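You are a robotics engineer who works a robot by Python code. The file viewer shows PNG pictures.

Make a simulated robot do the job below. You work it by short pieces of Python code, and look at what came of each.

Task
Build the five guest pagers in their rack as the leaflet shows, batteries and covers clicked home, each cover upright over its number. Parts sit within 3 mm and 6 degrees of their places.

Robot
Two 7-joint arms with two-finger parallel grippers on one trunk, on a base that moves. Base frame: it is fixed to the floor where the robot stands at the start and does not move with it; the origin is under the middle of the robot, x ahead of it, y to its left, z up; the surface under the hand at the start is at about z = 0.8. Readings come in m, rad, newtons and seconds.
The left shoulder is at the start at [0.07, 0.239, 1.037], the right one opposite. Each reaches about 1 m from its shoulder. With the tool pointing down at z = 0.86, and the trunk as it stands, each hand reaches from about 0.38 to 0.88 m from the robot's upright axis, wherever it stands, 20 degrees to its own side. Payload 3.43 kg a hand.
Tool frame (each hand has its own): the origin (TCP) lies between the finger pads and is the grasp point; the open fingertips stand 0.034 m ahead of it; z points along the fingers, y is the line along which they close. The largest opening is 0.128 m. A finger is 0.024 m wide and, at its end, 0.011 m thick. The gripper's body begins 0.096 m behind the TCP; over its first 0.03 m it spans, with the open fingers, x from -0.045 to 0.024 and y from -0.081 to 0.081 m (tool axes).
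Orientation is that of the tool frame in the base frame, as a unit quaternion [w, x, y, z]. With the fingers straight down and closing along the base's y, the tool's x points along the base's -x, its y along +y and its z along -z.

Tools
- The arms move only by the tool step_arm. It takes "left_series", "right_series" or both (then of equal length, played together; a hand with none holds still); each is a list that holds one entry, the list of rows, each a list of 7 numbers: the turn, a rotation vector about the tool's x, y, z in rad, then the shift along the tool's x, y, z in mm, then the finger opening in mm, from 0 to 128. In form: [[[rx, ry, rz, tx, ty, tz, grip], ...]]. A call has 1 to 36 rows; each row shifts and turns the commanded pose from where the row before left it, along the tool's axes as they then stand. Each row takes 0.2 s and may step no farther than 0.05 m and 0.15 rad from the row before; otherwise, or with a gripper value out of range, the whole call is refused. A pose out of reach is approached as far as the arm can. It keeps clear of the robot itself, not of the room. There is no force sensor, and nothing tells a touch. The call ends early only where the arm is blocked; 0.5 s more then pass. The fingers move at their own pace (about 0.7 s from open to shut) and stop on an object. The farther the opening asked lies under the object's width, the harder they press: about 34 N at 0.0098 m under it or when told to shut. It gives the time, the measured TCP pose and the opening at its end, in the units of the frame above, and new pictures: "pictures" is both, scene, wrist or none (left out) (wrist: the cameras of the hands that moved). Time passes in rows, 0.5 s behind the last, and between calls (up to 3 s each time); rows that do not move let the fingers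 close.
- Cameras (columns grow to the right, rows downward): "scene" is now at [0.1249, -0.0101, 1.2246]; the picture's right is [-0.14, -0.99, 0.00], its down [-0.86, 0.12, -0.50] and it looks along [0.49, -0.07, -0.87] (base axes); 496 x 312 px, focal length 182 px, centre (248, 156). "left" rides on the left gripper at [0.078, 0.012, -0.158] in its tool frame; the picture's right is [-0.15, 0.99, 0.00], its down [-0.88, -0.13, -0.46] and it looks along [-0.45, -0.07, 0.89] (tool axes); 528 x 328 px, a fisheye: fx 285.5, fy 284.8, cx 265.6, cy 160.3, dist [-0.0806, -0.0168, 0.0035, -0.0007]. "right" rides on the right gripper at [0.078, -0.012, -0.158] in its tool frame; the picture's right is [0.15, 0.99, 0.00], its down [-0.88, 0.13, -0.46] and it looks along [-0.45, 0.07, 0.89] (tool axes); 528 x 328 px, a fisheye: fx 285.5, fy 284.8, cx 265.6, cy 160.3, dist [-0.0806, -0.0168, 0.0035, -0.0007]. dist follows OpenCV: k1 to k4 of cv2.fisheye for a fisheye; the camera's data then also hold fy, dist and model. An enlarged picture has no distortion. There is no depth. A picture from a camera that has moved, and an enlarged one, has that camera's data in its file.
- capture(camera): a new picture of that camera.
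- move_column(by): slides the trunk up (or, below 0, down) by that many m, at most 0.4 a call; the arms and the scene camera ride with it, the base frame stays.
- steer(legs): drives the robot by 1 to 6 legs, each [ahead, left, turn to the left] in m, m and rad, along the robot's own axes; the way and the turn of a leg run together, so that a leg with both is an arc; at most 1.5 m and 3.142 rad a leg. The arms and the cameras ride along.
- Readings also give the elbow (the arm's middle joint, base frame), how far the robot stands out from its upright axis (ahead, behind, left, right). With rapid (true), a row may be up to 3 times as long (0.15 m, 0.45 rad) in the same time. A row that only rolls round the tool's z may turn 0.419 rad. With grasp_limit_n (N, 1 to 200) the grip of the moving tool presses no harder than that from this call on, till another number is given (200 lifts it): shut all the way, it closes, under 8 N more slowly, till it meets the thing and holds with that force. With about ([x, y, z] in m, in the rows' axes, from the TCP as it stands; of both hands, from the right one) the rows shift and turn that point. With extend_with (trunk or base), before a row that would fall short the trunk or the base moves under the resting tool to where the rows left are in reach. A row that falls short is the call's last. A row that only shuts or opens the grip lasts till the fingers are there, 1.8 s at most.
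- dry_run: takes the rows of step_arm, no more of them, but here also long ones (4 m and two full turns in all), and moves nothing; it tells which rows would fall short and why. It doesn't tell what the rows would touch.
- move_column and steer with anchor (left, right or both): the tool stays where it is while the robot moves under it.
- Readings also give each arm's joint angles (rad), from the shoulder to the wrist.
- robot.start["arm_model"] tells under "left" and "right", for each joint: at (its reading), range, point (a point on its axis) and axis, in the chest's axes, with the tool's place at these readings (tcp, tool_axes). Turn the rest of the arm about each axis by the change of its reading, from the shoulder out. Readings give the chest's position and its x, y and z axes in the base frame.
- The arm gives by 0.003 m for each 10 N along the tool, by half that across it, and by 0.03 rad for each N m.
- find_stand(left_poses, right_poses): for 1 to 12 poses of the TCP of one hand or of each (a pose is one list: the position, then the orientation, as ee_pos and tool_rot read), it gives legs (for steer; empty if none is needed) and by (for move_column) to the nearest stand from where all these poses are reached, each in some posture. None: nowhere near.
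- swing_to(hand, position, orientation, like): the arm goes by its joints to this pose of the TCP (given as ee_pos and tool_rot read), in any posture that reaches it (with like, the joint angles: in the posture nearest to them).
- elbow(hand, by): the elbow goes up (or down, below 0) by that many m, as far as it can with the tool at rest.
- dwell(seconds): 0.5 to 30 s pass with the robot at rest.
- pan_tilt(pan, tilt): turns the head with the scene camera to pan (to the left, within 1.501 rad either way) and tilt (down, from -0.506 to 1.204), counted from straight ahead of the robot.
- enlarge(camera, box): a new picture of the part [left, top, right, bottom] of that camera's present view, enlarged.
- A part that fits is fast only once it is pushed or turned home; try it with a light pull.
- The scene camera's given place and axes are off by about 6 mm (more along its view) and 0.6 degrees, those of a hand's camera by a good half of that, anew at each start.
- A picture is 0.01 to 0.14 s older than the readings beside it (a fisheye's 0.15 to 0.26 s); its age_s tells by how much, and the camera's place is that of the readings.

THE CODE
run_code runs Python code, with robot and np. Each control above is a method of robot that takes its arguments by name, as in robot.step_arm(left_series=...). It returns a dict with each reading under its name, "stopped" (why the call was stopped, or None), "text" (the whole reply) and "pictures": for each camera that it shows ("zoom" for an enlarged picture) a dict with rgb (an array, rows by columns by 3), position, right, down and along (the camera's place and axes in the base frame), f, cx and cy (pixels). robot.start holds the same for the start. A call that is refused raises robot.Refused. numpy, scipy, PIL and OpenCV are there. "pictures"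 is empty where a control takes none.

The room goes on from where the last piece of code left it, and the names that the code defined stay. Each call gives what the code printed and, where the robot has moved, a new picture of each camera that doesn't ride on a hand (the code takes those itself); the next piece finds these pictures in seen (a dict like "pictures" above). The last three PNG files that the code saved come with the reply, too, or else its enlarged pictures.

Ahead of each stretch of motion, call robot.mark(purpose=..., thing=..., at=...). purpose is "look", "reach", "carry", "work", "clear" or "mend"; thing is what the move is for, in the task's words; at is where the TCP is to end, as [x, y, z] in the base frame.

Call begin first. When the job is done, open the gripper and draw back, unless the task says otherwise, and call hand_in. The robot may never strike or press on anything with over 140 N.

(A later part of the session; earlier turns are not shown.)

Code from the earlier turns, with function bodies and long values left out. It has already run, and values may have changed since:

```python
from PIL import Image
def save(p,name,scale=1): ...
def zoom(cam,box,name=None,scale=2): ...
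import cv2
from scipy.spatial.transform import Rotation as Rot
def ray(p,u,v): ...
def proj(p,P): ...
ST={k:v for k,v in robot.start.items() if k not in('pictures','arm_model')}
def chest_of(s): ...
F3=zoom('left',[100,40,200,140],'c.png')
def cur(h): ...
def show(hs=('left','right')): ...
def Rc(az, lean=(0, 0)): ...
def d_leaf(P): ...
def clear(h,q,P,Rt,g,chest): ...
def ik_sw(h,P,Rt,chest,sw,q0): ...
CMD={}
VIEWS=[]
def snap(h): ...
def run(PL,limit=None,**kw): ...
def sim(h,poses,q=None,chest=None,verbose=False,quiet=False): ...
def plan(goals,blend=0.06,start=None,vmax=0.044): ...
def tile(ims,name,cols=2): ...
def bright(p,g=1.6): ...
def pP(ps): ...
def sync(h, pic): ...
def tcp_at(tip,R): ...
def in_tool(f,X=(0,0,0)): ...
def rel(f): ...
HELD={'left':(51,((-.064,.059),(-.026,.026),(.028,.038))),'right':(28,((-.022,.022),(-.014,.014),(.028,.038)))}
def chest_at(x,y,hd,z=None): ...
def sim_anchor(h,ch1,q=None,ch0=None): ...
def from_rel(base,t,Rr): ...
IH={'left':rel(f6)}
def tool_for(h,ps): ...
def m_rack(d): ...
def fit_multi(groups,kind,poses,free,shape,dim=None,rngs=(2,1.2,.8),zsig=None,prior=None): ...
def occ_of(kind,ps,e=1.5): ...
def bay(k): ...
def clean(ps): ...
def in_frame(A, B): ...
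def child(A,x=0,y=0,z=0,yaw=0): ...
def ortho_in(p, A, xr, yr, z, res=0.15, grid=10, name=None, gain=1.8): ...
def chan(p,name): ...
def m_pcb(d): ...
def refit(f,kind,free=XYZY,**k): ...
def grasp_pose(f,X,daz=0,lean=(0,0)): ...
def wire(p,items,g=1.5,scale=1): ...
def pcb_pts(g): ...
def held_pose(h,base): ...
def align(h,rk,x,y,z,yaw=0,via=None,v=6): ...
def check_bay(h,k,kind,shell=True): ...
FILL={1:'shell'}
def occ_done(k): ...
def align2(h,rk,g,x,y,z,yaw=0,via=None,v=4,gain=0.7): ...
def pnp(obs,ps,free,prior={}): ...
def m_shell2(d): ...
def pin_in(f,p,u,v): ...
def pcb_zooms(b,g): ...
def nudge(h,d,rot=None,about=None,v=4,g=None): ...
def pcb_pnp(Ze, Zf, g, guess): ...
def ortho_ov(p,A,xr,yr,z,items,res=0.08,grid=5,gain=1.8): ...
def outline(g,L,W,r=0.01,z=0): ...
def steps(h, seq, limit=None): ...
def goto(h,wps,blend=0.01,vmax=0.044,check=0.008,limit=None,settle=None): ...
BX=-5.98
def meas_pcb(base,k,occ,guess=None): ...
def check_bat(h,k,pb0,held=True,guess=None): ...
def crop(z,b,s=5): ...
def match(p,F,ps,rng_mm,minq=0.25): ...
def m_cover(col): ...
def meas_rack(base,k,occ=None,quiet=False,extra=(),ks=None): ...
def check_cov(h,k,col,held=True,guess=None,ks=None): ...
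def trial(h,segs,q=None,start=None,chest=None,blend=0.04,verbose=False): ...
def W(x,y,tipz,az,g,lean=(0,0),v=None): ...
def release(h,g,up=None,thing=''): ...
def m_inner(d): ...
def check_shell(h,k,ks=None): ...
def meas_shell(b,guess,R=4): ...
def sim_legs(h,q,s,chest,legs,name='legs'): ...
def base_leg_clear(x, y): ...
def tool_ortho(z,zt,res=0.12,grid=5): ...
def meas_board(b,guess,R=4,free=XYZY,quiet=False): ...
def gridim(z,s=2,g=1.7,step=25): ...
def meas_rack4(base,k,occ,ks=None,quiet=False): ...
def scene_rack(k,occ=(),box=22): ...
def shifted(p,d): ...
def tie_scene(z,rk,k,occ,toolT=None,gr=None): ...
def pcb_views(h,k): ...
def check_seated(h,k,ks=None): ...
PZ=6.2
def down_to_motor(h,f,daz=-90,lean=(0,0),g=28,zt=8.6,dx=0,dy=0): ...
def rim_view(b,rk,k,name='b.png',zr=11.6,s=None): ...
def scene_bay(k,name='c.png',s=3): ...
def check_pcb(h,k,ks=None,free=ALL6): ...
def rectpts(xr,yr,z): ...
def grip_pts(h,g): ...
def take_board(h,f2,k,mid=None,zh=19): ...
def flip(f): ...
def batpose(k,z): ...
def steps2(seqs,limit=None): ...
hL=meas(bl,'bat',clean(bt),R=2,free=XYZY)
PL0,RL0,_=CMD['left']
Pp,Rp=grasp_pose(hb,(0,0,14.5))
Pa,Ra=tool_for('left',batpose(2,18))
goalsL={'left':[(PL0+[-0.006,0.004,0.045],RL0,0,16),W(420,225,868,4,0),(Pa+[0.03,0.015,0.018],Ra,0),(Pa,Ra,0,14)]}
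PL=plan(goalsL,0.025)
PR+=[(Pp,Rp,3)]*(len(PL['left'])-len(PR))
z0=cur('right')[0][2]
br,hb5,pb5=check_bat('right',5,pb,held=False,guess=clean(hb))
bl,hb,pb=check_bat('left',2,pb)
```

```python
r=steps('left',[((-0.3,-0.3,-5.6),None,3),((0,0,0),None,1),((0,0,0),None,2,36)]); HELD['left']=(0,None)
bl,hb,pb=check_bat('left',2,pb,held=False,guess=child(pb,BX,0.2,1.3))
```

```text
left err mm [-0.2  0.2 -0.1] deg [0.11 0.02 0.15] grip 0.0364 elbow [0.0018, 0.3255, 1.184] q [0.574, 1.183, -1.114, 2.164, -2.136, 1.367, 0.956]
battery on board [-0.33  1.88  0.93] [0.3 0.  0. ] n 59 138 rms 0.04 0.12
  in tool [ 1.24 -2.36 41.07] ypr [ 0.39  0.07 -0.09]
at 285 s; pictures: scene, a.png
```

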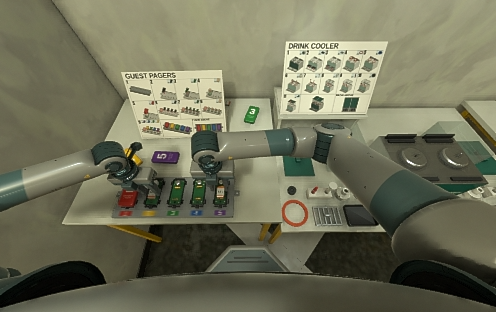

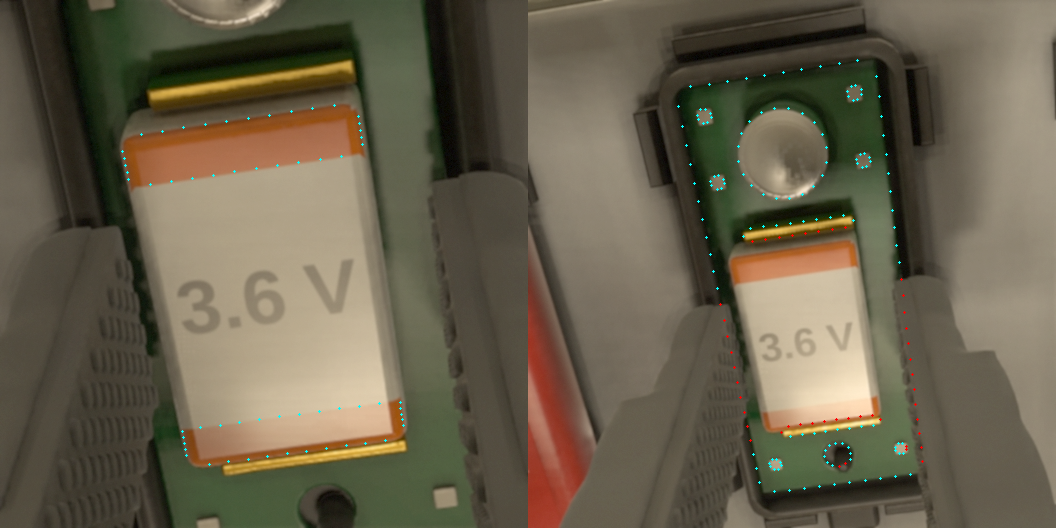

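```python
robot.mark(purpose='mend',thing='centre battery 2 between its clips',at=[float(v) for v in CMD['left'][0]])
r=steps('left',[((0,0,0),None,3,28.8)])
bl,hb,pb=check_bat('left',2,pb,held=False,guess=child(pb,BX,0.4,1.1))
```

```text
left err mm [-0.2  0.2 -0.2] deg [-0.   -0.1   0.03] grip 0.0285 elbow [0.0018, 0.3255, 1.184] q [0.574, 1.183, -1.114, 2.164, -2.135, 1.367, 0.955]
battery on board [-0.42  0.05  0.6 ] [0.22 0.   0.  ] n 53 127 rms 0.05 0.11
  in tool [ 1.17 -0.39 41.32] ypr [ 0.38  0.1  -0.  ]
at 286 s; pictures: scene, a.png
```

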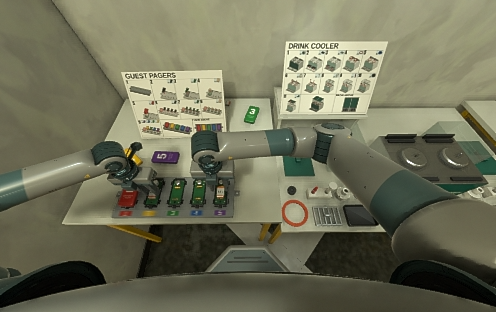

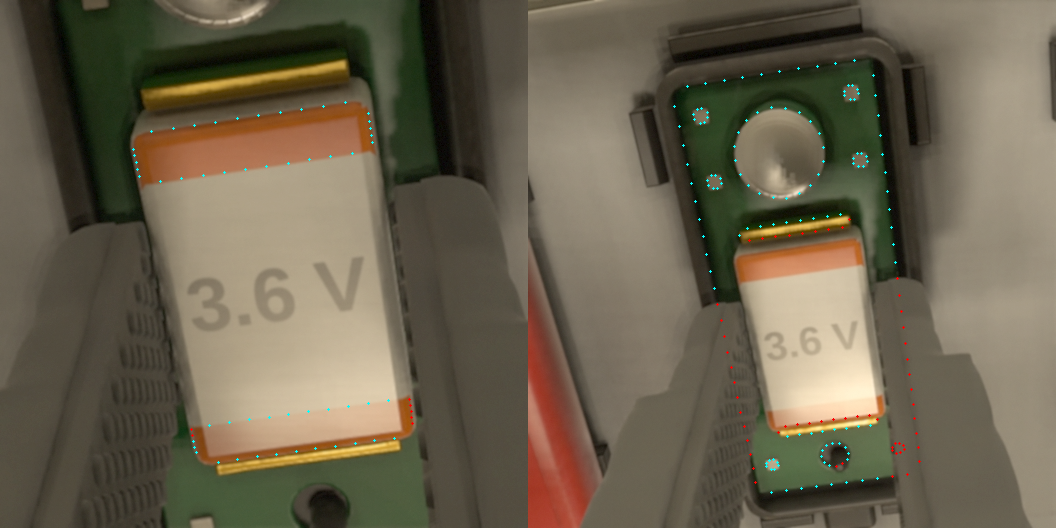

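```python
def press_bat(h,hb,k):
    t=in_tool(hb); up=14.5-(t[2]-34); P,R=hb['pic']['T']; d=(pP(hb)-(P+R.apply([0,0,.034])))*1000
    robot.mark(purpose='work',thing='press battery %d home'%k,at=[float(v) for v in pP(hb)+[0,0,0.044]])
    r=steps(h,[((0,0,0),None,1,33),((0,0,up),None,2,33),((d[0],d[1],0),None,3,3),((0,0,-15.0),None,5),((0,0,0),None,2)],limit=20)
    e=(cur(h)[0]-CMD[h][0])[2]*1000; return e
e0=(cur('left')[0]-CMD['left'][0])[2]*1000
e=press_bat('left',hb,2); print('give',e-e0)
robot.mark(purpose='clear',thing='battery 2',at=[float(v) for v in CMD['left'][0]+[0,0,0.05]])
r=steps('left',[((0,0,16),None,2),((0,0,32),None,2,42),((0,0,0),None,2,42)])
bl,hb2_,pb2_=check_bat('left',2,pb,held=False,guess=clean(hb)); FILL[2]='bat'; show()
```

```text
left err mm [ 1.   1.9 12.3] deg [-0.   -0.1   0.03] grip 0.0041 elbow [0.0054, 0.329, 1.1916] q [0.602, 1.185, -1.133, 2.152, -2.119, 1.363, 0.948]
give 12.520876847324947
left err mm [ 0.5 -0.7 -2.8] deg [-0.    0.02  0.03] grip 0.0421 elbow [0.007, 0.3295, 1.203] q [0.639, 1.213, -1.101, 2.222, -2.066, 1.422, 0.972]
battery on board [-0.62  0.11  1.2 ] [0.28 0.   0.  ] n 60 163 rms 0.04 0.15
  in tool [-0.27 -2.17 76.99] ypr [ 0.45  0.   -0.01]
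left [0.2182 0.0749 0.9003] cam az -0.3 z [ 0. -0. -1.] grip 0.0421 elbow [0.007, 0.3295, 1.203] q [0.639, 1.213, -1.101, 2.222, -2.066, 1.422, 0.972]
right [ 0.2186 -0.1935  0.9051] cam az -0.3 z [-0.    -0.006 -1.   ] grip 0.0415 elbow [0.2481, -0.5298, 1.1084] q [1.014, 0.049, -1.548, 1.859, -2.112, 1.719, 1.765]
t 291.8 base [-0.1887, -0.303, -0.011] chest [-0.1816, -0.2955, 1.3373] out [0.518, 0.299, 0.712, 0.305]
at 292 s; pictures: scene, a.png
```

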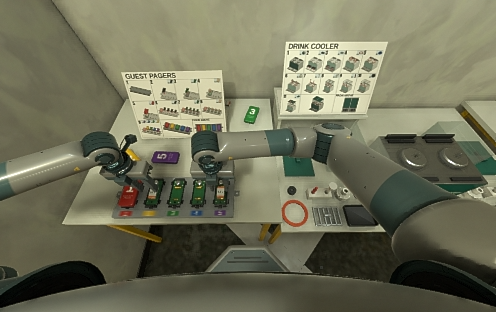

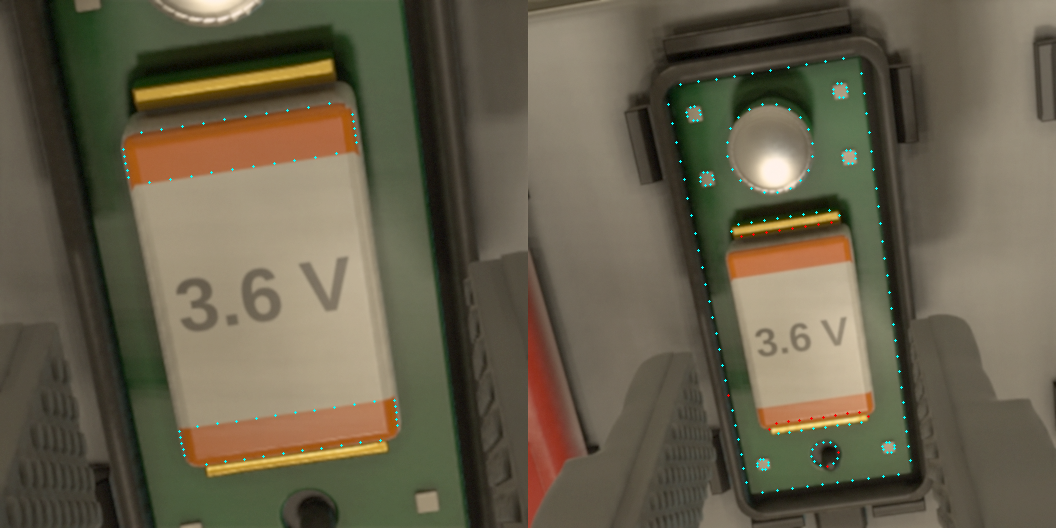

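```python
cands={}
for n,v in list(globals().items()):
    vs=v if isinstance(v,list) else [v]
    for i,p in enumerate(vs[:400]):
        if isinstance(p,dict) and 'pic' in p and isinstance(p['pic'],dict): p=p['pic']
        if isinstance(p,dict) and 'rgb' in p and 'position' in p and p['position'][0]>0.55:
            u=proj(p,np.array([[0.69,-0.115,0.82],[0.69,0.14,0.82]])); H_,W_=p['rgb'].shape[:2]
            ins=[(0<a<W_ and 0<b<H_) for a,b in u]
            if any(ins): cands[id(p)]=(n,i,p,ins)
for n,i,p,ins in cands.values(): print(n,i,p['position'],p['rgb'].shape,p.get('t'),ins)
L=[c[2] for c in cands.values()][:6]
if L: tile([Image.fromarray(bright(p,1.5)['rgb']) for p in L],'a.png',3)
```

```text
L0 0 [0.6537 0.0818 1.2172] (328, 528, 3) None [np.True_, np.True_]
z3 0 [0.6537 0.0818 1.2172] (528, 528, 3) None [np.True_, np.False_]
F3 0 [0.6535 0.0817 1.2174] (528, 528, 3) None [np.True_, np.False_]
LZ 1 [0.6544 0.0815 1.2178] (528, 528, 3) None [np.True_, np.False_]
VIEWS 4 [ 0.7263 -0.2108  1.0471] (528, 528, 3) 26.4 [np.True_, np.False_]
Lb 0 [0.6597 0.1856 1.1954] (328, 528, 3) None [np.True_, np.True_]
V 3 [ 0.7293 -0.2108  1.045 ] (528, 528, 3) 26.4 [np.True_, np.False_]
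LZf 1 [0.6529 0.0845 1.2201] (528, 528, 3) None [np.True_, np.False_]
at 292 s; pictures: a.png
```

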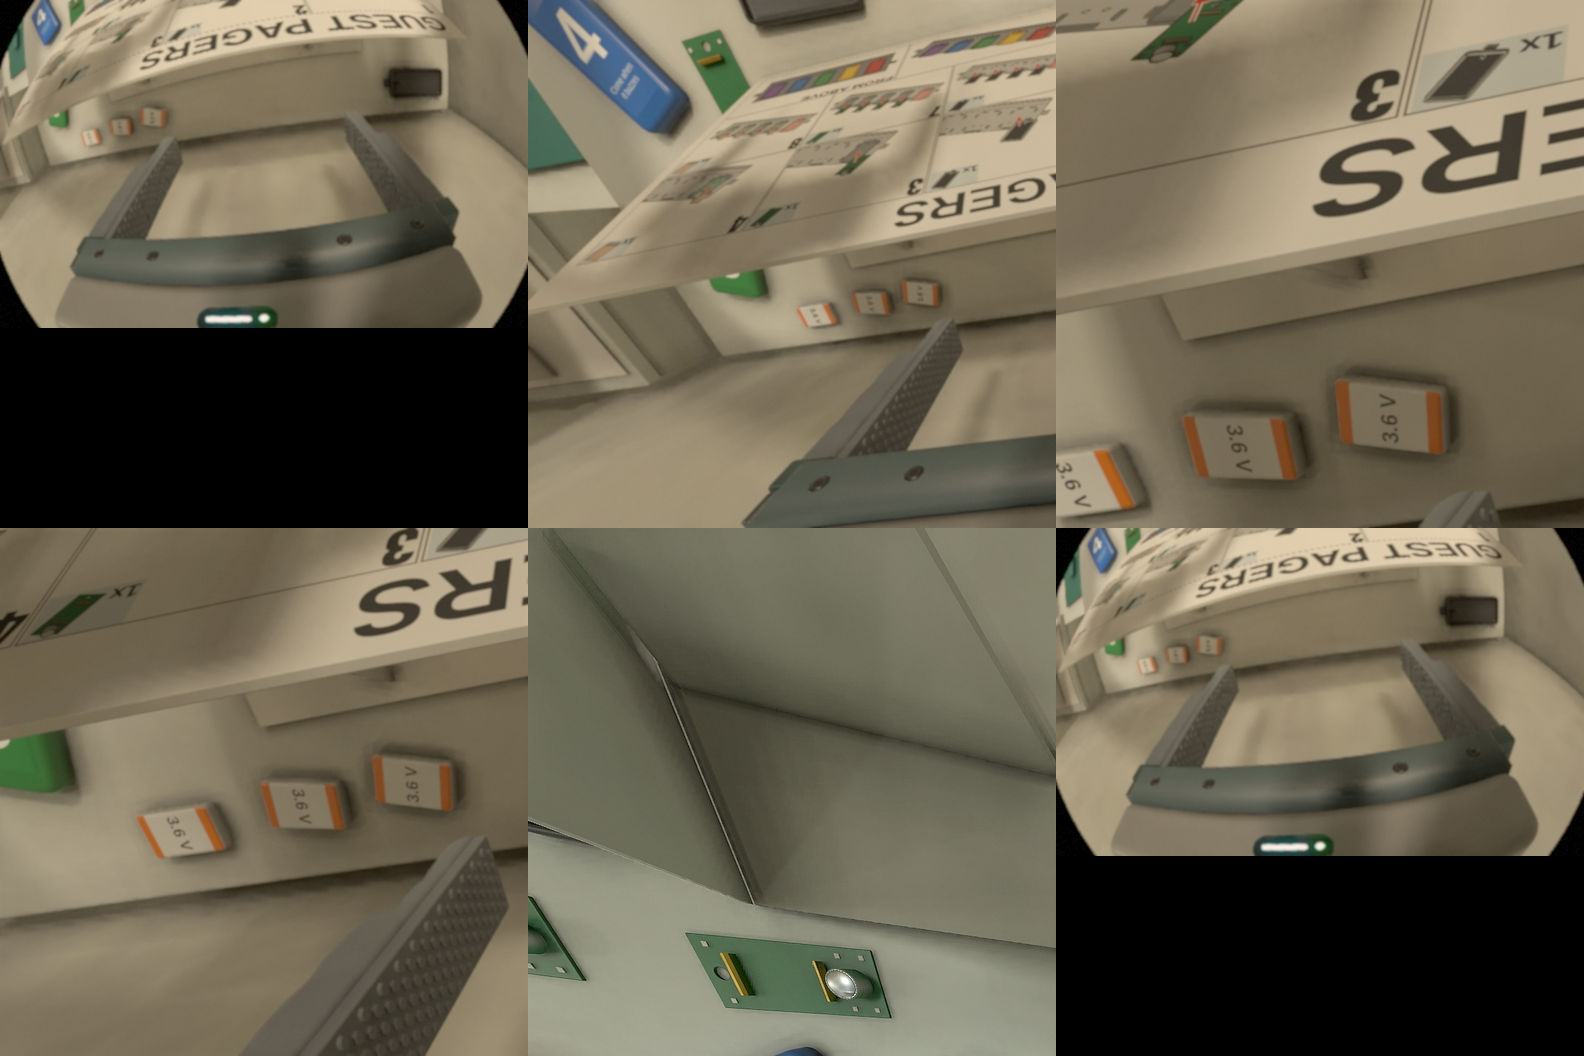

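```python
def ray_plane(p,u,v,P0,n):
    o,d=ray(p,u,v); return o+d*((P0-o)@n)/(d@n)
b1=ray_plane(F3,1363-1056,281,np.array([0,0,0.803]),np.array([0,0,1.])); print('web foot',b1, 'plate corner',ray_plane(F3,1188-1056,339,np.array([0,0,0.803]),np.array([0,0,1.])))
n=np.array([-0.033,1,0]); v4=VIEWS[4]
for uv in ((921-528,2),(990-528,118),(1054-528,228)): print(ray_plane(v4,*uv,b1,n))
for uv in ((680-528,686-528),(870-528,737-528),(1054-528,775-528)): print('base line',ray_plane(v4,*uv,np.array([0,0,0.803]),np.array([0,0,1.])))
print('rear edge from F3',[ray_plane(F3,*uv,b1,n).round(3) for uv in ((1360-1056,257),(1363-1056,275))])
```

```text
web foot [ 0.7019 -0.1116  0.803 ] plate corner [ 0.7138 -0.1914  0.803 ]
[ 0.6718 -0.1126  0.8997]
[ 0.6807 -0.1123  0.8731]
[ 0.6961 -0.1118  0.8238]
base line [ 0.5218 -0.1163  0.803 ]
base line [ 0.6005 -0.1154  0.803 ]
base line [ 0.6934 -0.1099  0.803 ]
rear edge from F3 [array([ 0.693, -0.112,  0.798]), array([ 0.7  , -0.112,  0.801])]
at 292 s; pictures: none, as the robot has not moved
```

```python
_d_leaf0=globals().get('_d_leaf0',d_leaf)
WEB=np.array([[0.702-0.31*(z-0.803)-t,-0.112,z] for z in np.linspace(0.803,1.0,30) for t in (0,0.015)])
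def d_leaf(P):
    d=_d_leaf0(P); dw=np.linalg.norm(P[:,None,:]-WEB[None],axis=2).min(1)-0.004; return np.minimum(d,dw)
def Rl(az,th,roll=0):
    # tool down, camera toward az; th>0: wrist leans toward the camera side (about the closing axis); roll: about the tool's x
    return Rc(az)*Rot.from_euler('y',-th,degrees=True)*Rot.from_euler('x',roll,degrees=True)
R=Rl(-100,20); print('wrist dir',-R.as_matrix()[:,2], 'roll+2',-Rl(-100,0,2).as_matrix()[:,2])
def WP(x,y,z,R,g,v=None): return (tcp_at([x/1e3,y/1e3,z/1e3],R),R,g,v)
def base_leg_clear(x,y,hd=0):
    oc=np.array([[.27,.115],[.27,-.115],[.13,-.24],[-.15,-.24],[-.3,-.115],[-.3,.115],[-.15,.24],[.13,.24]])@Rot.from_euler('z',hd,degrees=True).as_matrix()[:2,:2].T+[x,y]
    return min(-cv2.pointPolygonTest((oc*1000).astype(np.float32),p,True) for p in ((135,-368),(135,-412),(180,-368),(135,-450),(135,-490),(135,348)))
HELD['right']=(0,None)
for (bx,by,hd) in ((-0.15,-0.25,45),(-0.16,-0.27,50),(-0.13,-0.22,40),(-0.15,-0.25,58)):
  for zc_ in (1.34,1.39):
    ch1=chest_at(bx+0.005,by+0.004,hd,zc_); print('stand',bx,by,hd,zc_,'leg',round(base_leg_clear(bx,by,hd)))
    for th in (12,20):
        R=Rl(-105.4,th); P=tcp_at([.756,-.1106,.805],R); out=[]
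        for sw_ in (70,90,110):
            q,e=ik_sw('right',P,R.as_matrix(),ch1,sw_,[1.1,0.3,-1.3,0.9,-1.8,1.3,-1.5]); c,pts=clear('right',q,P,R.as_matrix(),38,ch1)
            out.append('sw%d e%.3f j4 %.2f j6 %.2f j7 %.2f back %d A %d G %d'%(sw_,e,q[3],q[5],q[6],c['back']*1e3,c['leafA']*1e3,c['leafG']*1e3))
        print('  th',th,' | '.join(out))
```

```text
wrist dir [-0.0594 -0.3368  0.9397] roll+2 [-0.0344  0.0061  0.9994]
stand -0.15 -0.25 45 1.34 leg 45
  th 12 sw70 e0.000 j4 0.58 j6 1.17 j7 2.40 back 12 A -16 G 14 | sw90 e0.088 j4 1.22 j6 0.48 j7 -2.98 back 12 A -40 G 14 | sw110 e0.000 j4 0.58 j6 0.95 j7 2.40 back 12 A -7 G 14
  th 20 sw70 e0.000 j4 0.73 j6 1.08 j7 2.40 back 16 A -7 G 14 | sw90 e0.080 j4 1.24 j6 0.30 j7 -2.98 back 16 A -43 G 14 | sw110 e0.079 j4 1.24 j6 0.28 j7 -2.98 back 16 A -43 G 14
stand -0.15 -0.25 45 1.39 leg 45
  th 12 sw70 e0.093 j4 1.13 j6 0.42 j7 -2.98 back 12 A -42 G 14 | sw90 e0.092 j4 1.13 j6 0.41 j7 -2.98 back 12 A -42 G 14 | sw110 e0.003 j4 0.17 j6 1.00 j7 2.15 back 12 A -10 G 14
  th 20 sw70 e0.000 j4 0.47 j6 -0.99 j7 -0.92 back 16 A -10 G 14 | sw90 e0.027 j4 0.05 j6 1.01 j7 1.91 back 16 A -10 G 14 | sw110 e0.082 j4 1.14 j6 0.23 j7 -2.98 back 16 A -44 G 14
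stand -0.16 -0.27 50 1.34 leg 49
  th 12 sw70 e0.089 j4 1.21 j6 0.49 j7 -2.98 back 12 A -40 G 14 | sw90 e0.088 j4 1.21 j6 0.48 j7 -2.98 back 12 A -40 G 14 | sw110 e0.000 j4 0.58 j6 0.95 j7 2.39 back 12 A -7 G 14
  th 20 sw70 e0.065 j4 0.05 j6 -1.02 j7 -1.41 back 16 A 7 G 14 | sw90 e0.067 j4 0.18 j6 -0.95 j7 -1.45 back 16 A 11 G 14 | sw110 e0.079 j4 1.24 j6 0.29 j7 -2.98 back 16 A -43 G 14
stand -0.16 -0.27 50 1.39 leg 49
  th 12 sw70 e0.003 j4 0.17 j6 -1.08 j7 -1.20 back 12 A -10 G 14 | sw90 e0.092 j4 1.12 j6 0.41 j7 -2.98 back 12 A -42 G 14 | sw110 e0.003 j4 0.17 j6 1.00 j7 2.15 back 12 A -10 G 14
  th 20 sw70 e0.000 j4 0.47 j6 -0.99 j7 -0.92 back 16 A -10 G 14 | sw90 e0.000 j4 0.47 j6 0.90 j7 2.22 back 16 A -8 G 14 | sw110 e0.000 j4 0.47 j6 0.82 j7 2.18 back 16 A -7 G 14
stand -0.13 -0.22 40 1.34 leg 44
  th 12 sw70 e0.085 j4 1.25 j6 0.48 j7 -2.98 back 12 A -38 G 14 | sw90 e0.000 j4 0.70 j6 1.06 j7 2.49 back 12 A -10 G 14 | sw110 e0.000 j4 0.70 j6 0.92 j7 2.46 back 12 A -5 G 14
  th 20 sw70 e0.000 j4 0.82 j6 -1.09 j7 -0.70 back 16 A -6 G 14 | sw90 e0.000 j4 0.82 j6 0.93 j7 2.46 back 16 A -3 G 14 | sw110 e0.000 j4 0.82 j6 0.78 j7 2.41 back 16 A -1 G 14
stand -0.13 -0.22 40 1.39 leg 44
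  th 12 sw70 e0.035 j4 0.05 j6 1.07 j7 2.03 back 12 A -5 G 14 | sw90 e0.087 j4 1.16 j6 0.40 j7 -2.98 back 12 A -39 G 14 | sw110 e0.023 j4 0.05 j6 1.07 j7 2.03 back 12 A -5 G 14
  th 20 sw70 e0.000 j4 0.62 j6 1.00 j7 2.30 back 16 A -8 G 14 | sw90 e0.079 j4 1.17 j6 0.22 j7 -2.98 back 16 A -42 G 14 | sw110 e0.000 j4 0.62 j6 0.77 j7 2.26 back 16 A -4 G 14
stand -0.15 -0.25 58 1.34 leg 64
  th 12 sw70 e0.046 j4 0.05 j6 1.14 j7 1.98 back 12 A -13 G 14 | sw90 e0.077 j4 1.32 j6 0.41 j7 -2.98 back 12 A -34 G 14 | sw110 e0.076 j4 1.32 j6 0.40 j7 -2.98 back 12 A -34 G 14
  th 20 sw70 e0.072 j4 1.34 j6 0.25 j7 -2.98 back 16 A -39 G 14 | sw90 e0.000 j4 0.97 j6 -0.93 j7 -0.64 back 16 A -2 G 14 | sw110 e0.069 j4 1.34 j6 0.25 j7 -2.98 back 16 A -39 G 14
stand -0.15 -0.25 58 1.39 leg 64
  th 12 sw70 e0.081 j4 1.23 j6 0.36 j7 -2.98 back 12 A -35 G 14 | sw90 e0.065 j4 0.05 j6 -1.02 j7 -1.37 back 12 A -12 G 14 | sw110 e0.066 j4 0.18 j6 -0.94 j7 -1.41 back 12 A -8 G 14
  th 20 sw70 e0.000 j4 0.81 j6 1.03 j7 2.36 back 16 A -7 G 14 | sw90 e0.043 j4 0.68 j6 -0.60 j7 -1.58 back 16 A 4 G 14 | sw110 e0.000 j4 0.81 j6 0.73 j7 2.34 back 16 A -2 G 14
at 292 s; pictures: none, as the robot has not moved
```

```python
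ch=chest_of(ST)
def far_path(b,th,roll=0,g=38):
    x,y,az=b; R=Rl(az,-th,roll); u=np.array([np.cos(np.radians(az)),np.sin(np.radians(az))])
    zt=799.5+2+12*np.sin(np.radians(th))
    return R,[WP(x-u[0]*95-20,y-u[1]*95-30,870,R,g),WP(x-u[0]*12,y-u[1]*12,zt+26,R,g),WP(x,y,zt,R,g)]
FB1=(760.2,-179.2,80.1); FB2=(756.1,-110.6,74.6)
for (bx,by,hd,zc_) in ((-0.16,-0.27,45,1.36),(-0.15,-0.27,55,1.37),(-0.17,-0.29,55,1.35)):
    ch1=chest_at(bx+0.005,by+0.004,hd,zc_); print('=== stand',bx,by,hd,zc_,'leg',round(base_leg_clear(bx,by,hd)))
    qL=sim_anchor('left',ch1); qR=sim_anchor('right',ch1)
    for th in (28,35):
        R,w=far_path(FB2,th); Rb=Rl(180,-th)
        q,s=trial('right',[('fb2 th%d'%th,[W(480,-320,900,45,38)]+w),('bay3',w[1::-1]+[WP(480,-300,900,Rl(120,-th),28),WP(260,-30,870,Rb,28),WP(217,-14,830,Rb,28)]),('press',[W(217,-14,838,180,4)])],qR,None,ch1)
```

```text
=== stand -0.16 -0.27 45 1.36 leg 39
left anchor {'back': 514, 'left': 28, 'leafA': 358, 'leafG': 286, 'table': 198} err 0.0000 [ 0.94  0.23 -1.36  1.71 -2.17  1.68  0.59] sw 63
right anchor {'back': 320, 'left': 575, 'leafA': 274, 'leafG': 297, 'table': 192} err 0.0000 [ 0.74  0.86 -1.45  2.45 -2.3   1.65  2.32] sw 80
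fb2 th28: right 18 rows; min {'back': 22, 'left': 541, 'leafA': 11, 'leafG': 12, 'table': 130} err 0.0000 limit 0.07 end q [ 0.97  0.75 -1.27  0.61 -1.29  0.82 -0.94] sw 90 elbow [ 0.452 -0.381  1.184]
bay3: right 21 rows; min {'back': 23, 'left': 398, 'leafA': 13, 'leafG': 13, 'table': 144} err 0.0000 limit 0.63 end q [ 0.93  0.61 -1.46  1.72 -1.64  1.25 -1.35] sw 80 elbow [ 0.427 -0.333  1.145]
press: right 6 rows; min {'back': 313, 'left': 398, 'leafA': 186, 'leafG': 232, 'table': 158} err 0.0000 limit 0.53 end q [ 1.02  0.5  -1.64  1.99 -2.14  1.48 -0.83] sw 81 elbow [ 0.422 -0.278  1.158]
fb2 th35: right 18 rows; min {'back': 26, 'left': 542, 'leafA': 31, 'leafG': 15, 'table': 118} err 0.0000 limit 0.07 end q [ 0.92  0.8  -1.24  0.66 -1.14  0.73 -1.06] sw 91 elbow [ 0.448 -0.406  1.177]
bay3: right 21 rows; min {'back': 27, 'left': 398, 'leafA': 31, 'leafG': 15, 'table': 132} err 0.0000 limit 0.69 end q [ 0.88  0.61 -1.4   1.62 -1.51  1.28 -1.49] sw 79 elbow [ 0.421 -0.338  1.134]
press: right 7 rows; min {'back': 315, 'left': 398, 'leafA': 186, 'leafG': 214, 'table': 145} err 0.0000 limit 0.52 end q [ 1.01  0.5  -1.62  1.99 -2.14  1.49 -0.84] sw 80 elbow [ 0.42  -0.28   1.154]
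=== stand -0.15 -0.27 55 1.37 leg 50
left anchor {'back': 514, 'left': 28, 'leafA': 358, 'leafG': 286, 'table': 200} err 0.0000 [ 0.95  0.06 -1.42  1.58 -2.19  1.66  0.48] sw 62
right anchor {'back': 284, 'left': 575, 'leafA': 238, 'leafG': 297, 'table': 192} err 0.0104 [ 0.64  1.   -1.47  2.5  -2.39  1.56  2.45] sw 89
fb2 th28: right 18 rows; min {'back': 22, 'left': 541, 'leafA': 11, 'leafG': 12, 'table': 130} err 0.0071 limit 0.01 end q [ 0.94  1.06 -1.56  0.87 -0.98  0.6  -0.91] sw 113 elbow [ 0.492 -0.396  1.232]
bay3: right 21 rows; min {'back': 23, 'left': 398, 'leafA': 13, 'leafG': 13, 'table': 144} err 0.0000 limit 0.52 end q [ 0.96  0.81 -1.6   1.84 -1.63  1.05 -1.26] sw 92 elbow [ 0.475 -0.301  1.19 ]
press: right 6 rows; min {'back': 268, 'left': 398, 'leafA': 159, 'leafG': 232, 'table': 158} err 0.0000 limit 0.42 end q [ 1.05  0.66 -1.74  2.1  -2.18  1.38 -0.65] sw 89 elbow [ 0.461 -0.234  1.191]
fb2 th35: right 18 rows; min {'back': 26, 'left': 542, 'leafA': 31, 'leafG': 15, 'table': 118} err 0.0071 limit 0.01 end q [ 0.89  1.09 -1.57  0.89 -0.7   0.5  -1.16] sw 116 elbow [ 0.489 -0.413  1.23 ]
bay3: right 21 rows; min {'back': 27, 'left': 398, 'leafA': 31, 'leafG': 15, 'table': 132} err 0.0000 limit 0.61 end q [ 0.89  0.82 -1.52  1.75 -1.47  1.07 -1.43] sw 90 elbow [ 0.47  -0.313  1.177]
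press: right 7 rows; min {'back': 270, 'left': 398, 'leafA': 158, 'leafG': 214, 'table': 145} err 0.0000 limit 0.42 end q [ 1.02  0.67 -1.71  2.1  -2.18  1.4  -0.67] sw 87 elbow [ 0.459 -0.238  1.184]
=== stand -0.17 -0.29 55 1.35 leg 55
left anchor {'back': 514, 'left': 28, 'leafA': 358, 'leafG': 286, 'table': 197} err 0.0000 [ 0.99  0.04 -1.4   1.52 -2.15  1.66  0.43] sw 62
right anchor {'back': 296, 'left': 575, 'leafA': 251, 'leafG': 297, 'table': 191} err 0.0109 [ 0.7   1.01 -1.41  2.48 -2.28  1.57  2.4 ] sw 87
fb2 th28: right 18 rows; min {'back': 22, 'left': 541, 'leafA': 11, 'leafG': 12, 'table': 130} err 0.0001 limit 0.01 end q [ 0.92  1.   -1.38  0.77 -1.12  0.72 -0.89] sw 103 elbow [ 0.471 -0.395  1.202]
bay3: right 21 rows; min {'back': 23, 'left': 398, 'leafA': 13, 'leafG': 13, 'table': 144} err 0.0000 limit 0.57 end q [ 0.91  0.8  -1.44  1.8  -1.61  1.18 -1.3 ] sw 86 elbow [ 0.45  -0.322  1.159]
press: right 6 rows; min {'back': 292, 'left': 398, 'leafA': 170, 'leafG': 232, 'table': 158} err 0.0000 limit 0.45 end q [ 1.01  0.68 -1.59  2.06 -2.13  1.46 -0.76] sw 84 elbow [ 0.44  -0.262  1.164]
fb2 th35: right 18 rows; min {'back': 26, 'left': 542, 'leafA': 31, 'leafG': 15, 'table': 118} err 0.0000 limit 0.01 end q [ 0.87  1.04 -1.39  0.8  -0.89  0.61 -1.07] sw 107 elbow [ 0.468 -0.416  1.2  ]
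bay3: right 21 rows; min {'back': 27, 'left': 398, 'leafA': 31, 'leafG': 15, 'table': 132} err 0.0000 limit 0.65 end q [ 0.86  0.8  -1.38  1.71 -1.47  1.19 -1.45] sw 85 elbow [ 0.445 -0.33   1.149]
press: right 7 rows; min {'back': 293, 'left': 398, 'leafA': 170, 'leafG': 214, 'table': 145} err 0.0000 limit 0.45 end q [ 1.    0.68 -1.58  2.06 -2.13  1.47 -0.76] sw 83 elbow [ 0.439 -0.264  1.161]
at 292 s; pictures: none, as the robot has not moved
```

```python
def Rw(az,th=0): return Rl(az,th)
for (bx,by,hd,zc_) in ((-0.15,-0.26,42,1.338),(-0.14,-0.24,36,1.338)):
    ch1=chest_at(bx+0.005,by+0.004,hd,zc_); print('=== stand',bx,by,hd,zc_,'leg',round(base_leg_clear(bx,by,hd)),'mid',[round(base_leg_clear(-0.1887+t*(bx+0.1887),-0.303+t*(by+0.303),t*hd)) for t in (0.1,.25,.5,.75)])
    qR,sR=trial('right',[('R out',[W(480,-320,900,45,38)])]); qL,sL=trial('left',[('L out',[W(330,200,880,45,72)])])
    qL=sim_anchor('left',ch1,qL); qR=sim_anchor('right',ch1,qR); th=32; Rb=Rl(180,-th)
    R1,w1=far_path(FB1,22); R2,w2=far_path(FB2,th); Rb1=Rl(180,-22)
    q,s=trial('right',[('fb1',w1),('bay4',w1[1::-1]+[WP(480,-300,900,Rl(120,-22),28),WP(260,-110,870,Rb1,28),WP(217,-104,830,Rb1,28)]),('press',[W(217,-104,838,180,4),W(217,-104,870,180,38)]),
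        ('fb2',[WP(480,-310,900,Rl(120,-20),38)]+w2),('bay3',w2[1::-1]+[WP(480,-300,900,Rl(120,-th),28),WP(260,-30,870,Rb,28),WP(217,-14,830,Rb,28)]),('press',[W(217,-14,838,180,4),W(217,-14,870,180,38)]),
        ('green',[W(480,-290,880,170,72),W(667,-323,850,163,72),W(667,-323,804,163,72)]),('bay3',[W(660,-323,860,163,58),W(480,-290,880,170,58),W(222,-14,860,180,58),W(222,-14,826,180,58)]),
        ('blue',[W(222,-14,865,180,72),W(486,-333,850,207,72),W(486,-333,804,207,72)]),('bay4',[W(486,-333,860,207,58),W(350,-220,875,100,58),W(222,-104,860,0,58),W(222,-104,826,0,58)])],qR,sR,ch1)
    q,s=trial('left',[('yellow',[W(390,238,845,50,72),W(390,238,804,50,72)]),('bay2',[W(390,238,860,50,58),W(300,150,870,-60,58),W(222,76,860,-180,58),W(222,76,826,-180,58)])],qL,sL,ch1)
    qL2,sL2=trial('left',[('L out2',[W(300,170,880,-60,72),W(330,200,880,-130,72)])]); qL2=sim_anchor('left',ch1,qL2)
    q,s=trial('left',[('yellow',[W(390,238,845,-130,72),W(390,238,804,-130,72)]),('bay2',[W(390,238,860,-130,58),W(300,150,870,-60,58),W(222,76,860,0,58),W(222,76,826,0,58)]),
        ('purple',[W(222,76,865,0,72),W(397,78,850,87,72),W(397,78,804,87,72)]),('bay5',[W(397,78,865,87,58),W(222,-194,865,0,58),W(222,-194,826,0,58)])],qL2,sL2,ch1)
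```

```text
64, 'leafG': 163, 'table': 208} err 0.0000 [ 1.03  0.17 -1.15  1.27 -2.17  1.68  1.  ] sw 58
right anchor {'back': 279, 'left': 673, 'leafA': 195, 'leafG': 127, 'table': 250} err 0.0000 [ 1.11  1.38 -1.56  2.08 -1.87  1.24  0.7 ] sw 103
fb1: right 12 rows; min {'back': 10, 'left': 598, 'leafA': 57, 'leafG': 42, 'table': 138} err 0.0001 limit 0.48 end q [ 1.06  0.82 -1.43  0.67 -1.25  0.93 -1.01] sw 97 elbow [ 0.466 -0.419  1.191]
bay4: right 20 rows; min {'back': 11, 'left': 488, 'leafA': 62, 'leafG': 42, 'table': 152} err 0.0000 limit 0.46 end q [ 1.01  0.76 -1.63  2.04 -1.78  1.2  -1.16] sw 89 elbow [ 0.455 -0.402  1.163]
press: right 6 rows; min {'back': 287, 'left': 488, 'leafA': 194, 'leafG': 248, 'table': 167} err 0.0000 limit 0.21 end q [ 1.01  0.64 -1.6   2.3  -2.14  1.6  -0.74] sw 80 elbow [ 0.446 -0.353  1.148]
fb2: right 19 rows; min {'back': 24, 'left': 498, 'leafA': 21, 'leafG': 15, 'table': 123} err 0.0000 limit 0.19 end q [ 0.95  0.79 -1.2   0.77 -1.36  0.8  -0.88] sw 86 elbow [ 0.454 -0.419  1.162]
bay3: right 21 rows; min {'back': 26, 'left': 398, 'leafA': 22, 'leafG': 12, 'table': 137} err 0.0000 limit 0.63 end q [ 0.9   0.57 -1.38  1.71 -1.59  1.34 -1.39] sw 75 elbow [ 0.425 -0.342  1.112]
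press: right 7 rows; min {'back': 313, 'left': 398, 'leafA': 173, 'leafG': 223, 'table': 151} err 0.0000 limit 0.40 end q [ 1.05  0.46 -1.56  2.07 -2.07  1.6  -0.81] sw 77 elbow [ 0.43  -0.277  1.145]
green: right 17 rows; min {'back': 114, 'left': 409, 'leafA': 77, 'leafG': 49, 'table': 152} err 0.0000 limit 0.33 end q [ 1.01  1.1  -1.48  1.24 -1.68  1.11 -1.96] sw 103 elbow [ 0.452 -0.535  1.226]
bay3: right 17 rows; min {'back': 116, 'left': 398, 'leafA': 80, 'leafG': 50, 'table': 168} err 0.0000 limit 0.34 end q [ 1.    0.46 -1.6   2.   -2.14  1.53 -0.85] sw 78 elbow [ 0.422 -0.285  1.127]
blue: right 14 rows; min {'back': 278, 'left': 398, 'leafA': 156, 'leafG': 93, 'table': 152} err 0.0000 limit 0.33 end q [ 1.01  1.3  -1.69  1.91 -1.97  1.02 -2.15] sw 111 elbow [ 0.425 -0.609  1.26 ]
bay4: right 29 rows; min {'back': 293, 'left': 488, 'leafA': 162, 'leafG': 95, 'table': 168} err 0.0000 limit 0.20 end q [ 0.81  0.64 -1.47  2.22 -2.26  1.64  2.26] sw 73 elbow [ 0.416 -0.381  1.093]
yellow: left 5 rows; min {'back': 350, 'left': 123, 'leafA': 169, 'leafG': 66, 'table': 152} err 0.0001 limit 0.35 end q [ 1.18 -0.05 -1.57  0.6  -1.81  1.27  0.83] sw 83 elbow [0.073 0.191 1.181]
bay2: left 32 rows; min {'back': 350, 'left': 63, 'leafA': 177, 'leafG': 69, 'table': 168} err 0.0000 limit 0.38 end q [ 1.35  0.23 -1.98  1.74 -1.88  1.17 -2.26] sw 101 elbow [0.003 0.292 1.236]
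L out2: left 18 rows; min {'back': 434, 'left': 28, 'leafA': 260, 'leafG': 148, 'table': 218} err 0.0000 limit 0.30 end q [ 0.72  1.2  -0.97  1.75 -1.89  1.42 -1.77] sw 87 elbow [0.022 0.331 1.211]
left anchor {'back': 437, 'left': 30, 'leafA': 264, 'leafG': 162, 'table': 225} err 0.0000 [ 1.07  0.19 -1.23  1.27 -2.1   1.64 -2.02] sw 63
yellow: left 5 rows; min {'back': 374, 'left': 115, 'leafA': 169, 'leafG': 66, 'table': 152} err 0.0000 limit 0.35 end q [ 1.18 -0.05 -1.57  0.6  -1.81  1.27 -2.32] sw 83 elbow [0.073 0.191 1.181]
bay2: left 20 rows; min {'back': 374, 'left': 82, 'leafA': 177, 'leafG': 69, 'table': 167} err 0.0000 limit 0.36 end q [ 0.96  0.29 -1.45  1.74 -2.15  1.6   0.68] sw 69 elbow [-0.058  0.265  1.104]
purple: left 15 rows; min {'back': 367, 'left': 88, 'leafA': 167, 'leafG': 58, 'table': 152} err 0.0001 limit 0.29 end q [ 1.13 -0.11 -1.58  0.93 -1.95  1.35  1.87] sw 77 elbow [0.081 0.162 1.161]
bay5: left 15 rows; min {'back': 367, 'left': 171, 'leafA': 175, 'leafG': 62, 'table': 166} err 0.0000 limit 0.21 end q [ 0.91 -0.18 -1.68  1.69 -2.2   1.66  1.15] sw 62 elbow [0.061 0.103 1.084]
=== stand -0.14 -0.24 36 1.338 leg 31 mid [44, 28, 42, 43]
R out: right 9 rows; min {'back': 274, 'left': 584, 'leafA': 191, 'leafG': 122, 'table': 215} err 0.0000 limit 0.36 end q [ 1.3   0.22 -1.57  1.29 -1.81  1.44  0.3 ] sw 84 elbow [ 0.294 -0.599  1.223]
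L out: left 8 rows; min {'back': 406, 'left': 29, 'leafA': 260, 'leafG': 150, 'table': 218} err 0.0000 limit 0.31 end q [ 0.62  1.16 -0.82  1.75 -1.93  1.48  1.26] sw 83 elbow [0.017 0.326 1.192]
left anchor {'back': 409, 'left': 35, 'leafA': 264, 'leafG': 163, 'table': 201} err 0.0000 [ 0.97  0.31 -1.12  1.46 -2.16  1.72  1.13] sw 59
right anchor {'back': 279, 'left': 673, 'leafA': 195, 'leafG': 127, 'table': 250} err 0.0000 [ 1.14  1.28 -1.56  2.07 -1.87  1.29  0.67] sw 100
fb1: right 12 rows; min {'back': 10, 'left': 598, 'leafA': 57, 'leafG': 42, 'table': 138} err 0.0000 limit 0.50 end q [ 1.09  0.7  -1.41  0.62 -1.31  0.96 -1.03] sw 93 elbow [ 0.459 -0.41   1.184]
bay4: right 20 rows; min {'back': 11, 'left': 488, 'leafA': 62, 'leafG': 42, 'table': 152} err 0.0000 limit 0.47 end q [ 1.02  0.67 -1.65  2.03 -1.78  1.24 -1.18] sw 86 elbow [ 0.446 -0.408  1.155]
press: right 6 rows; min {'back': 296, 'left': 488, 'leafA': 201, 'leafG': 248, 'table': 167} err 0.0000 limit 0.22 end q [ 1.01  0.55 -1.62  2.29 -2.14  1.63 -0.78] sw 78 elbow [ 0.437 -0.361  1.139]
fb2: right 19 rows; min {'back': 24, 'left': 498, 'leafA': 21, 'leafG': 15, 'table': 123} err 0.0000 limit 0.21 end q [ 0.97  0.67 -1.15  0.72 -1.45  0.85 -0.9 ] sw 79 elbow [ 0.445 -0.411  1.152]
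bay3: right 21 rows; min {'back': 26, 'left': 398, 'leafA': 22, 'leafG': 12, 'table': 137} err 0.0000 limit 0.57 end q [ 0.89  0.48 -1.38  1.7  -1.62  1.39 -1.4 ] sw 72 elbow [ 0.412 -0.346  1.099]
press: right 7 rows; min {'back': 323, 'left': 398, 'leafA': 178, 'leafG': 223, 'table': 151} err 0.0000 limit 0.37 end q [ 1.04  0.37 -1.56  2.06 -2.09  1.64 -0.84] sw 74 elbow [ 0.42  -0.285  1.133]
green: right 17 rows; min {'back': 114, 'left': 409, 'leafA': 77, 'leafG': 49, 'table': 152} err 0.0000 limit 0.34 end q [ 1.03  1.   -1.45  1.21 -1.73  1.17 -1.98] sw 98 elbow [ 0.442 -0.535  1.212]
bay3: right 17 rows; min {'back': 116, 'left': 398, 'leafA': 80, 'leafG': 50, 'table': 168} err 0.0000 limit 0.36 end q [ 0.99  0.38 -1.6   1.99 -2.16  1.57 -0.89] sw 75 elbow [ 0.412 -0.293  1.116]
blue: right 14 rows; min {'back': 289, 'left': 398, 'leafA': 156, 'leafG': 93, 'table': 152} err 0.0000 limit 0.34 end q [ 1.03  1.21 -1.67  1.89 -1.97  1.08 -2.19] sw 107 elbow [ 0.412 -0.615  1.245]
bay4: right 29 rows; min {'back': 293, 'left': 488, 'leafA': 162, 'leafG': 95, 'table': 168} err 0.0000 limit 0.21 end q [ 0.85  0.56 -1.53  2.21 -2.26  1.64  2.23] sw 73 elbow [ 0.41  -0.385  1.092]
yellow: left 5 rows; min {'back': 350, 'left': 72, 'leafA': 169, 'leafG': 66, 'table': 152} err 0.0001 limit 0.36 end q [ 1.02  0.16 -1.21  0.96 -2.15  1.46  0.98] sw 63 elbow [0.056 0.245 1.128]
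bay2: left 32 rows; min {'back': 350, 'left': 32, 'leafA': 177, 'leafG': 69, 'table': 168} err 0.0000 limit 0.44 end q [ 1.21  0.37 -1.81  1.87 -2.01  1.33 -2.18] sw 91 elbow [0.011 0.324 1.189]
L out2: left 18 rows; min {'back': 434, 'left': 28, 'leafA': 260, 'leafG': 148, 'table': 218} err 0.0000 limit 0.30 end q [ 0.72  1.2  -0.97  1.75 -1.89  1.42 -1.77] sw 87 elbow [0.022 0.331 1.211]
left anchor {'back': 437, 'left': 30, 'leafA': 264, 'leafG': 162, 'table': 218} err 0.0000 [ 1.02  0.33 -1.2   1.46 -2.1   1.67 -1.89] sw 64
yellow: left 5 rows; min {'back': 374, 'left': 71, 'leafA': 169, 'leafG': 66, 'table': 152} err 0.0000 limit 0.37 end q [ 1.03  0.16 -1.23  0.96 -2.14  1.45 -2.16] sw 64 elbow [0.057 0.247 1.131]
bay2: left 20 rows; min {'back': 374, 'left': 54, 'leafA': 177, 'leafG': 69, 'table': 167} err 0.0001 limit 0.36 end q [ 0.94  0.39 -1.46  1.87 -2.16  1.6   0.81] sw 70 elbow [-0.031  0.3    1.104]
purple: left 15 rows; min {'back': 367, 'left': 54, 'leafA': 167, 'leafG': 58, 'table': 152} err 0.0001 limit 0.36 end q [ 0.95  0.02 -1.27  1.15 -2.24  1.55  1.93] sw 58 elbow [0.079 0.188 1.101]
bay5: left 15 rows; min {'back': 367, 'left': 150, 'leafA': 175, 'leafG': 62, 'table': 167} err 0.0001 limit 0.26 end q [ 0.93 -0.13 -1.7   1.76 -2.2   1.66  1.28] sw 64 elbow [0.1   0.121 1.086]
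at 292 s; pictures: none, as the robot has not moved
```

```python
sc=robot.capture(camera='scene')['pictures']['scene']; s0=robot.start['pictures']['scene']
zA=zoom('scene',[235,30,335,140]); gridim(zA,2,1.3).save('a.png'); gridim(s0,2,1.3).save('b.png'); print(sc['position'],s0['position'],zA['rgb'].shape)
```

```text
[-0.0576 -0.2968  1.5292] [ 0.1249 -0.0101  1.2246] (312, 496, 3)
at 292 s; pictures: a.png, b.png
```

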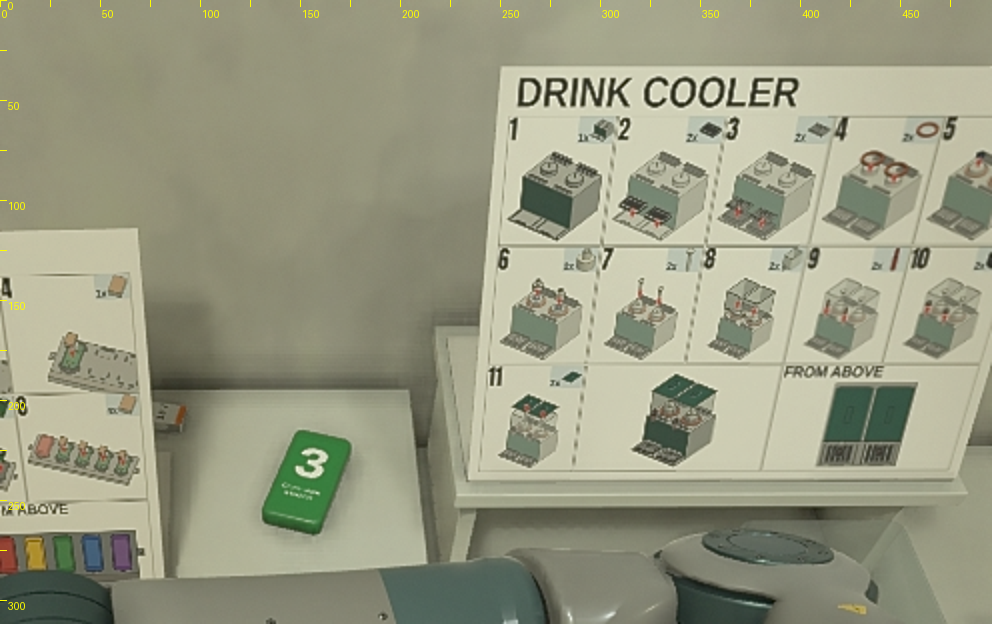

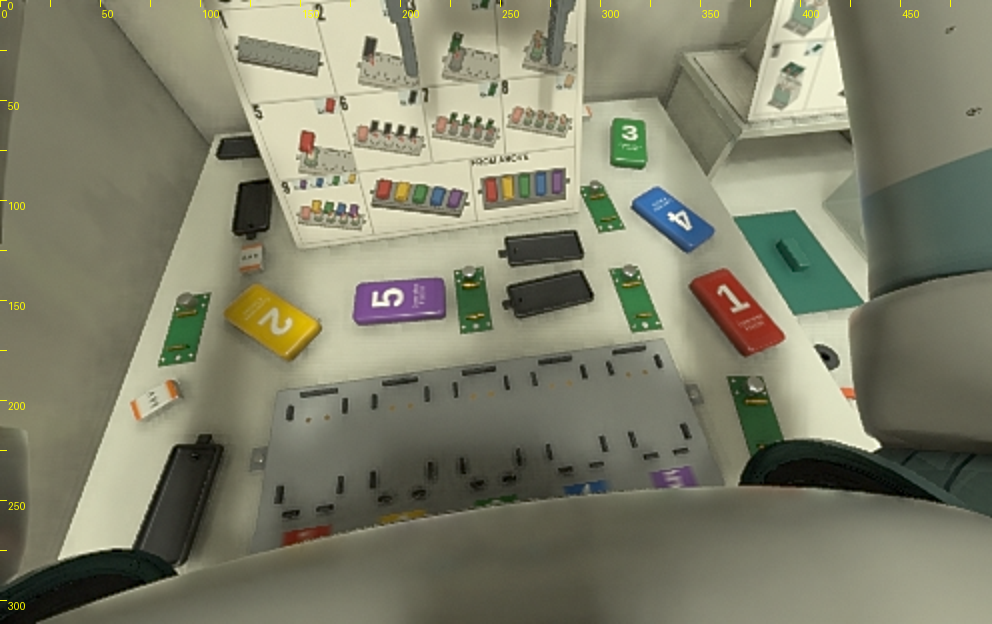

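```python
def tri2(obs):
    A_=np.zeros((3,3)); b_=np.zeros(3)
    for p,u,v in obs:
        o,d=ray(p,u,v); M=np.eye(3)-np.outer(d,d); A_+=M; b_+=M@o
    return np.linalg.solve(A_,b_)
bl_=tri2([(zA,469/2,480/2),(s0,751/2,120/2)]); sf=tri2([(zA,456/2,492/2),(s0,741/2,127/2)]); sb_=tri2([(zA,434/2,326/2),(s0,684/2,53/2)])
print('leaflet bottom-left',bl_,'shelf front-left',sf,'shelf back-left',sb_)
tl=ray_plane(zA,501/2,66/2,bl_,np.array([0,1.,0])); print('top-left',tl)
tl2=ray_plane(zA,501/2,66/2,bl_,np.array([0.863,0,-0.505])); print('top-left by 30 deg slope',tl2)
```

```text
leaflet bottom-left [ 0.5809 -0.4563  0.8987] shelf front-left [ 0.5789 -0.4463  0.8884] shelf back-left [ 0.7959 -0.4454  0.8903]
top-left [ 0.7365 -0.4563  1.1542]
top-left by 30 deg slope [ 0.7317 -0.4554  1.1565]
at 292 s; pictures: none, as the robot has not moved
```

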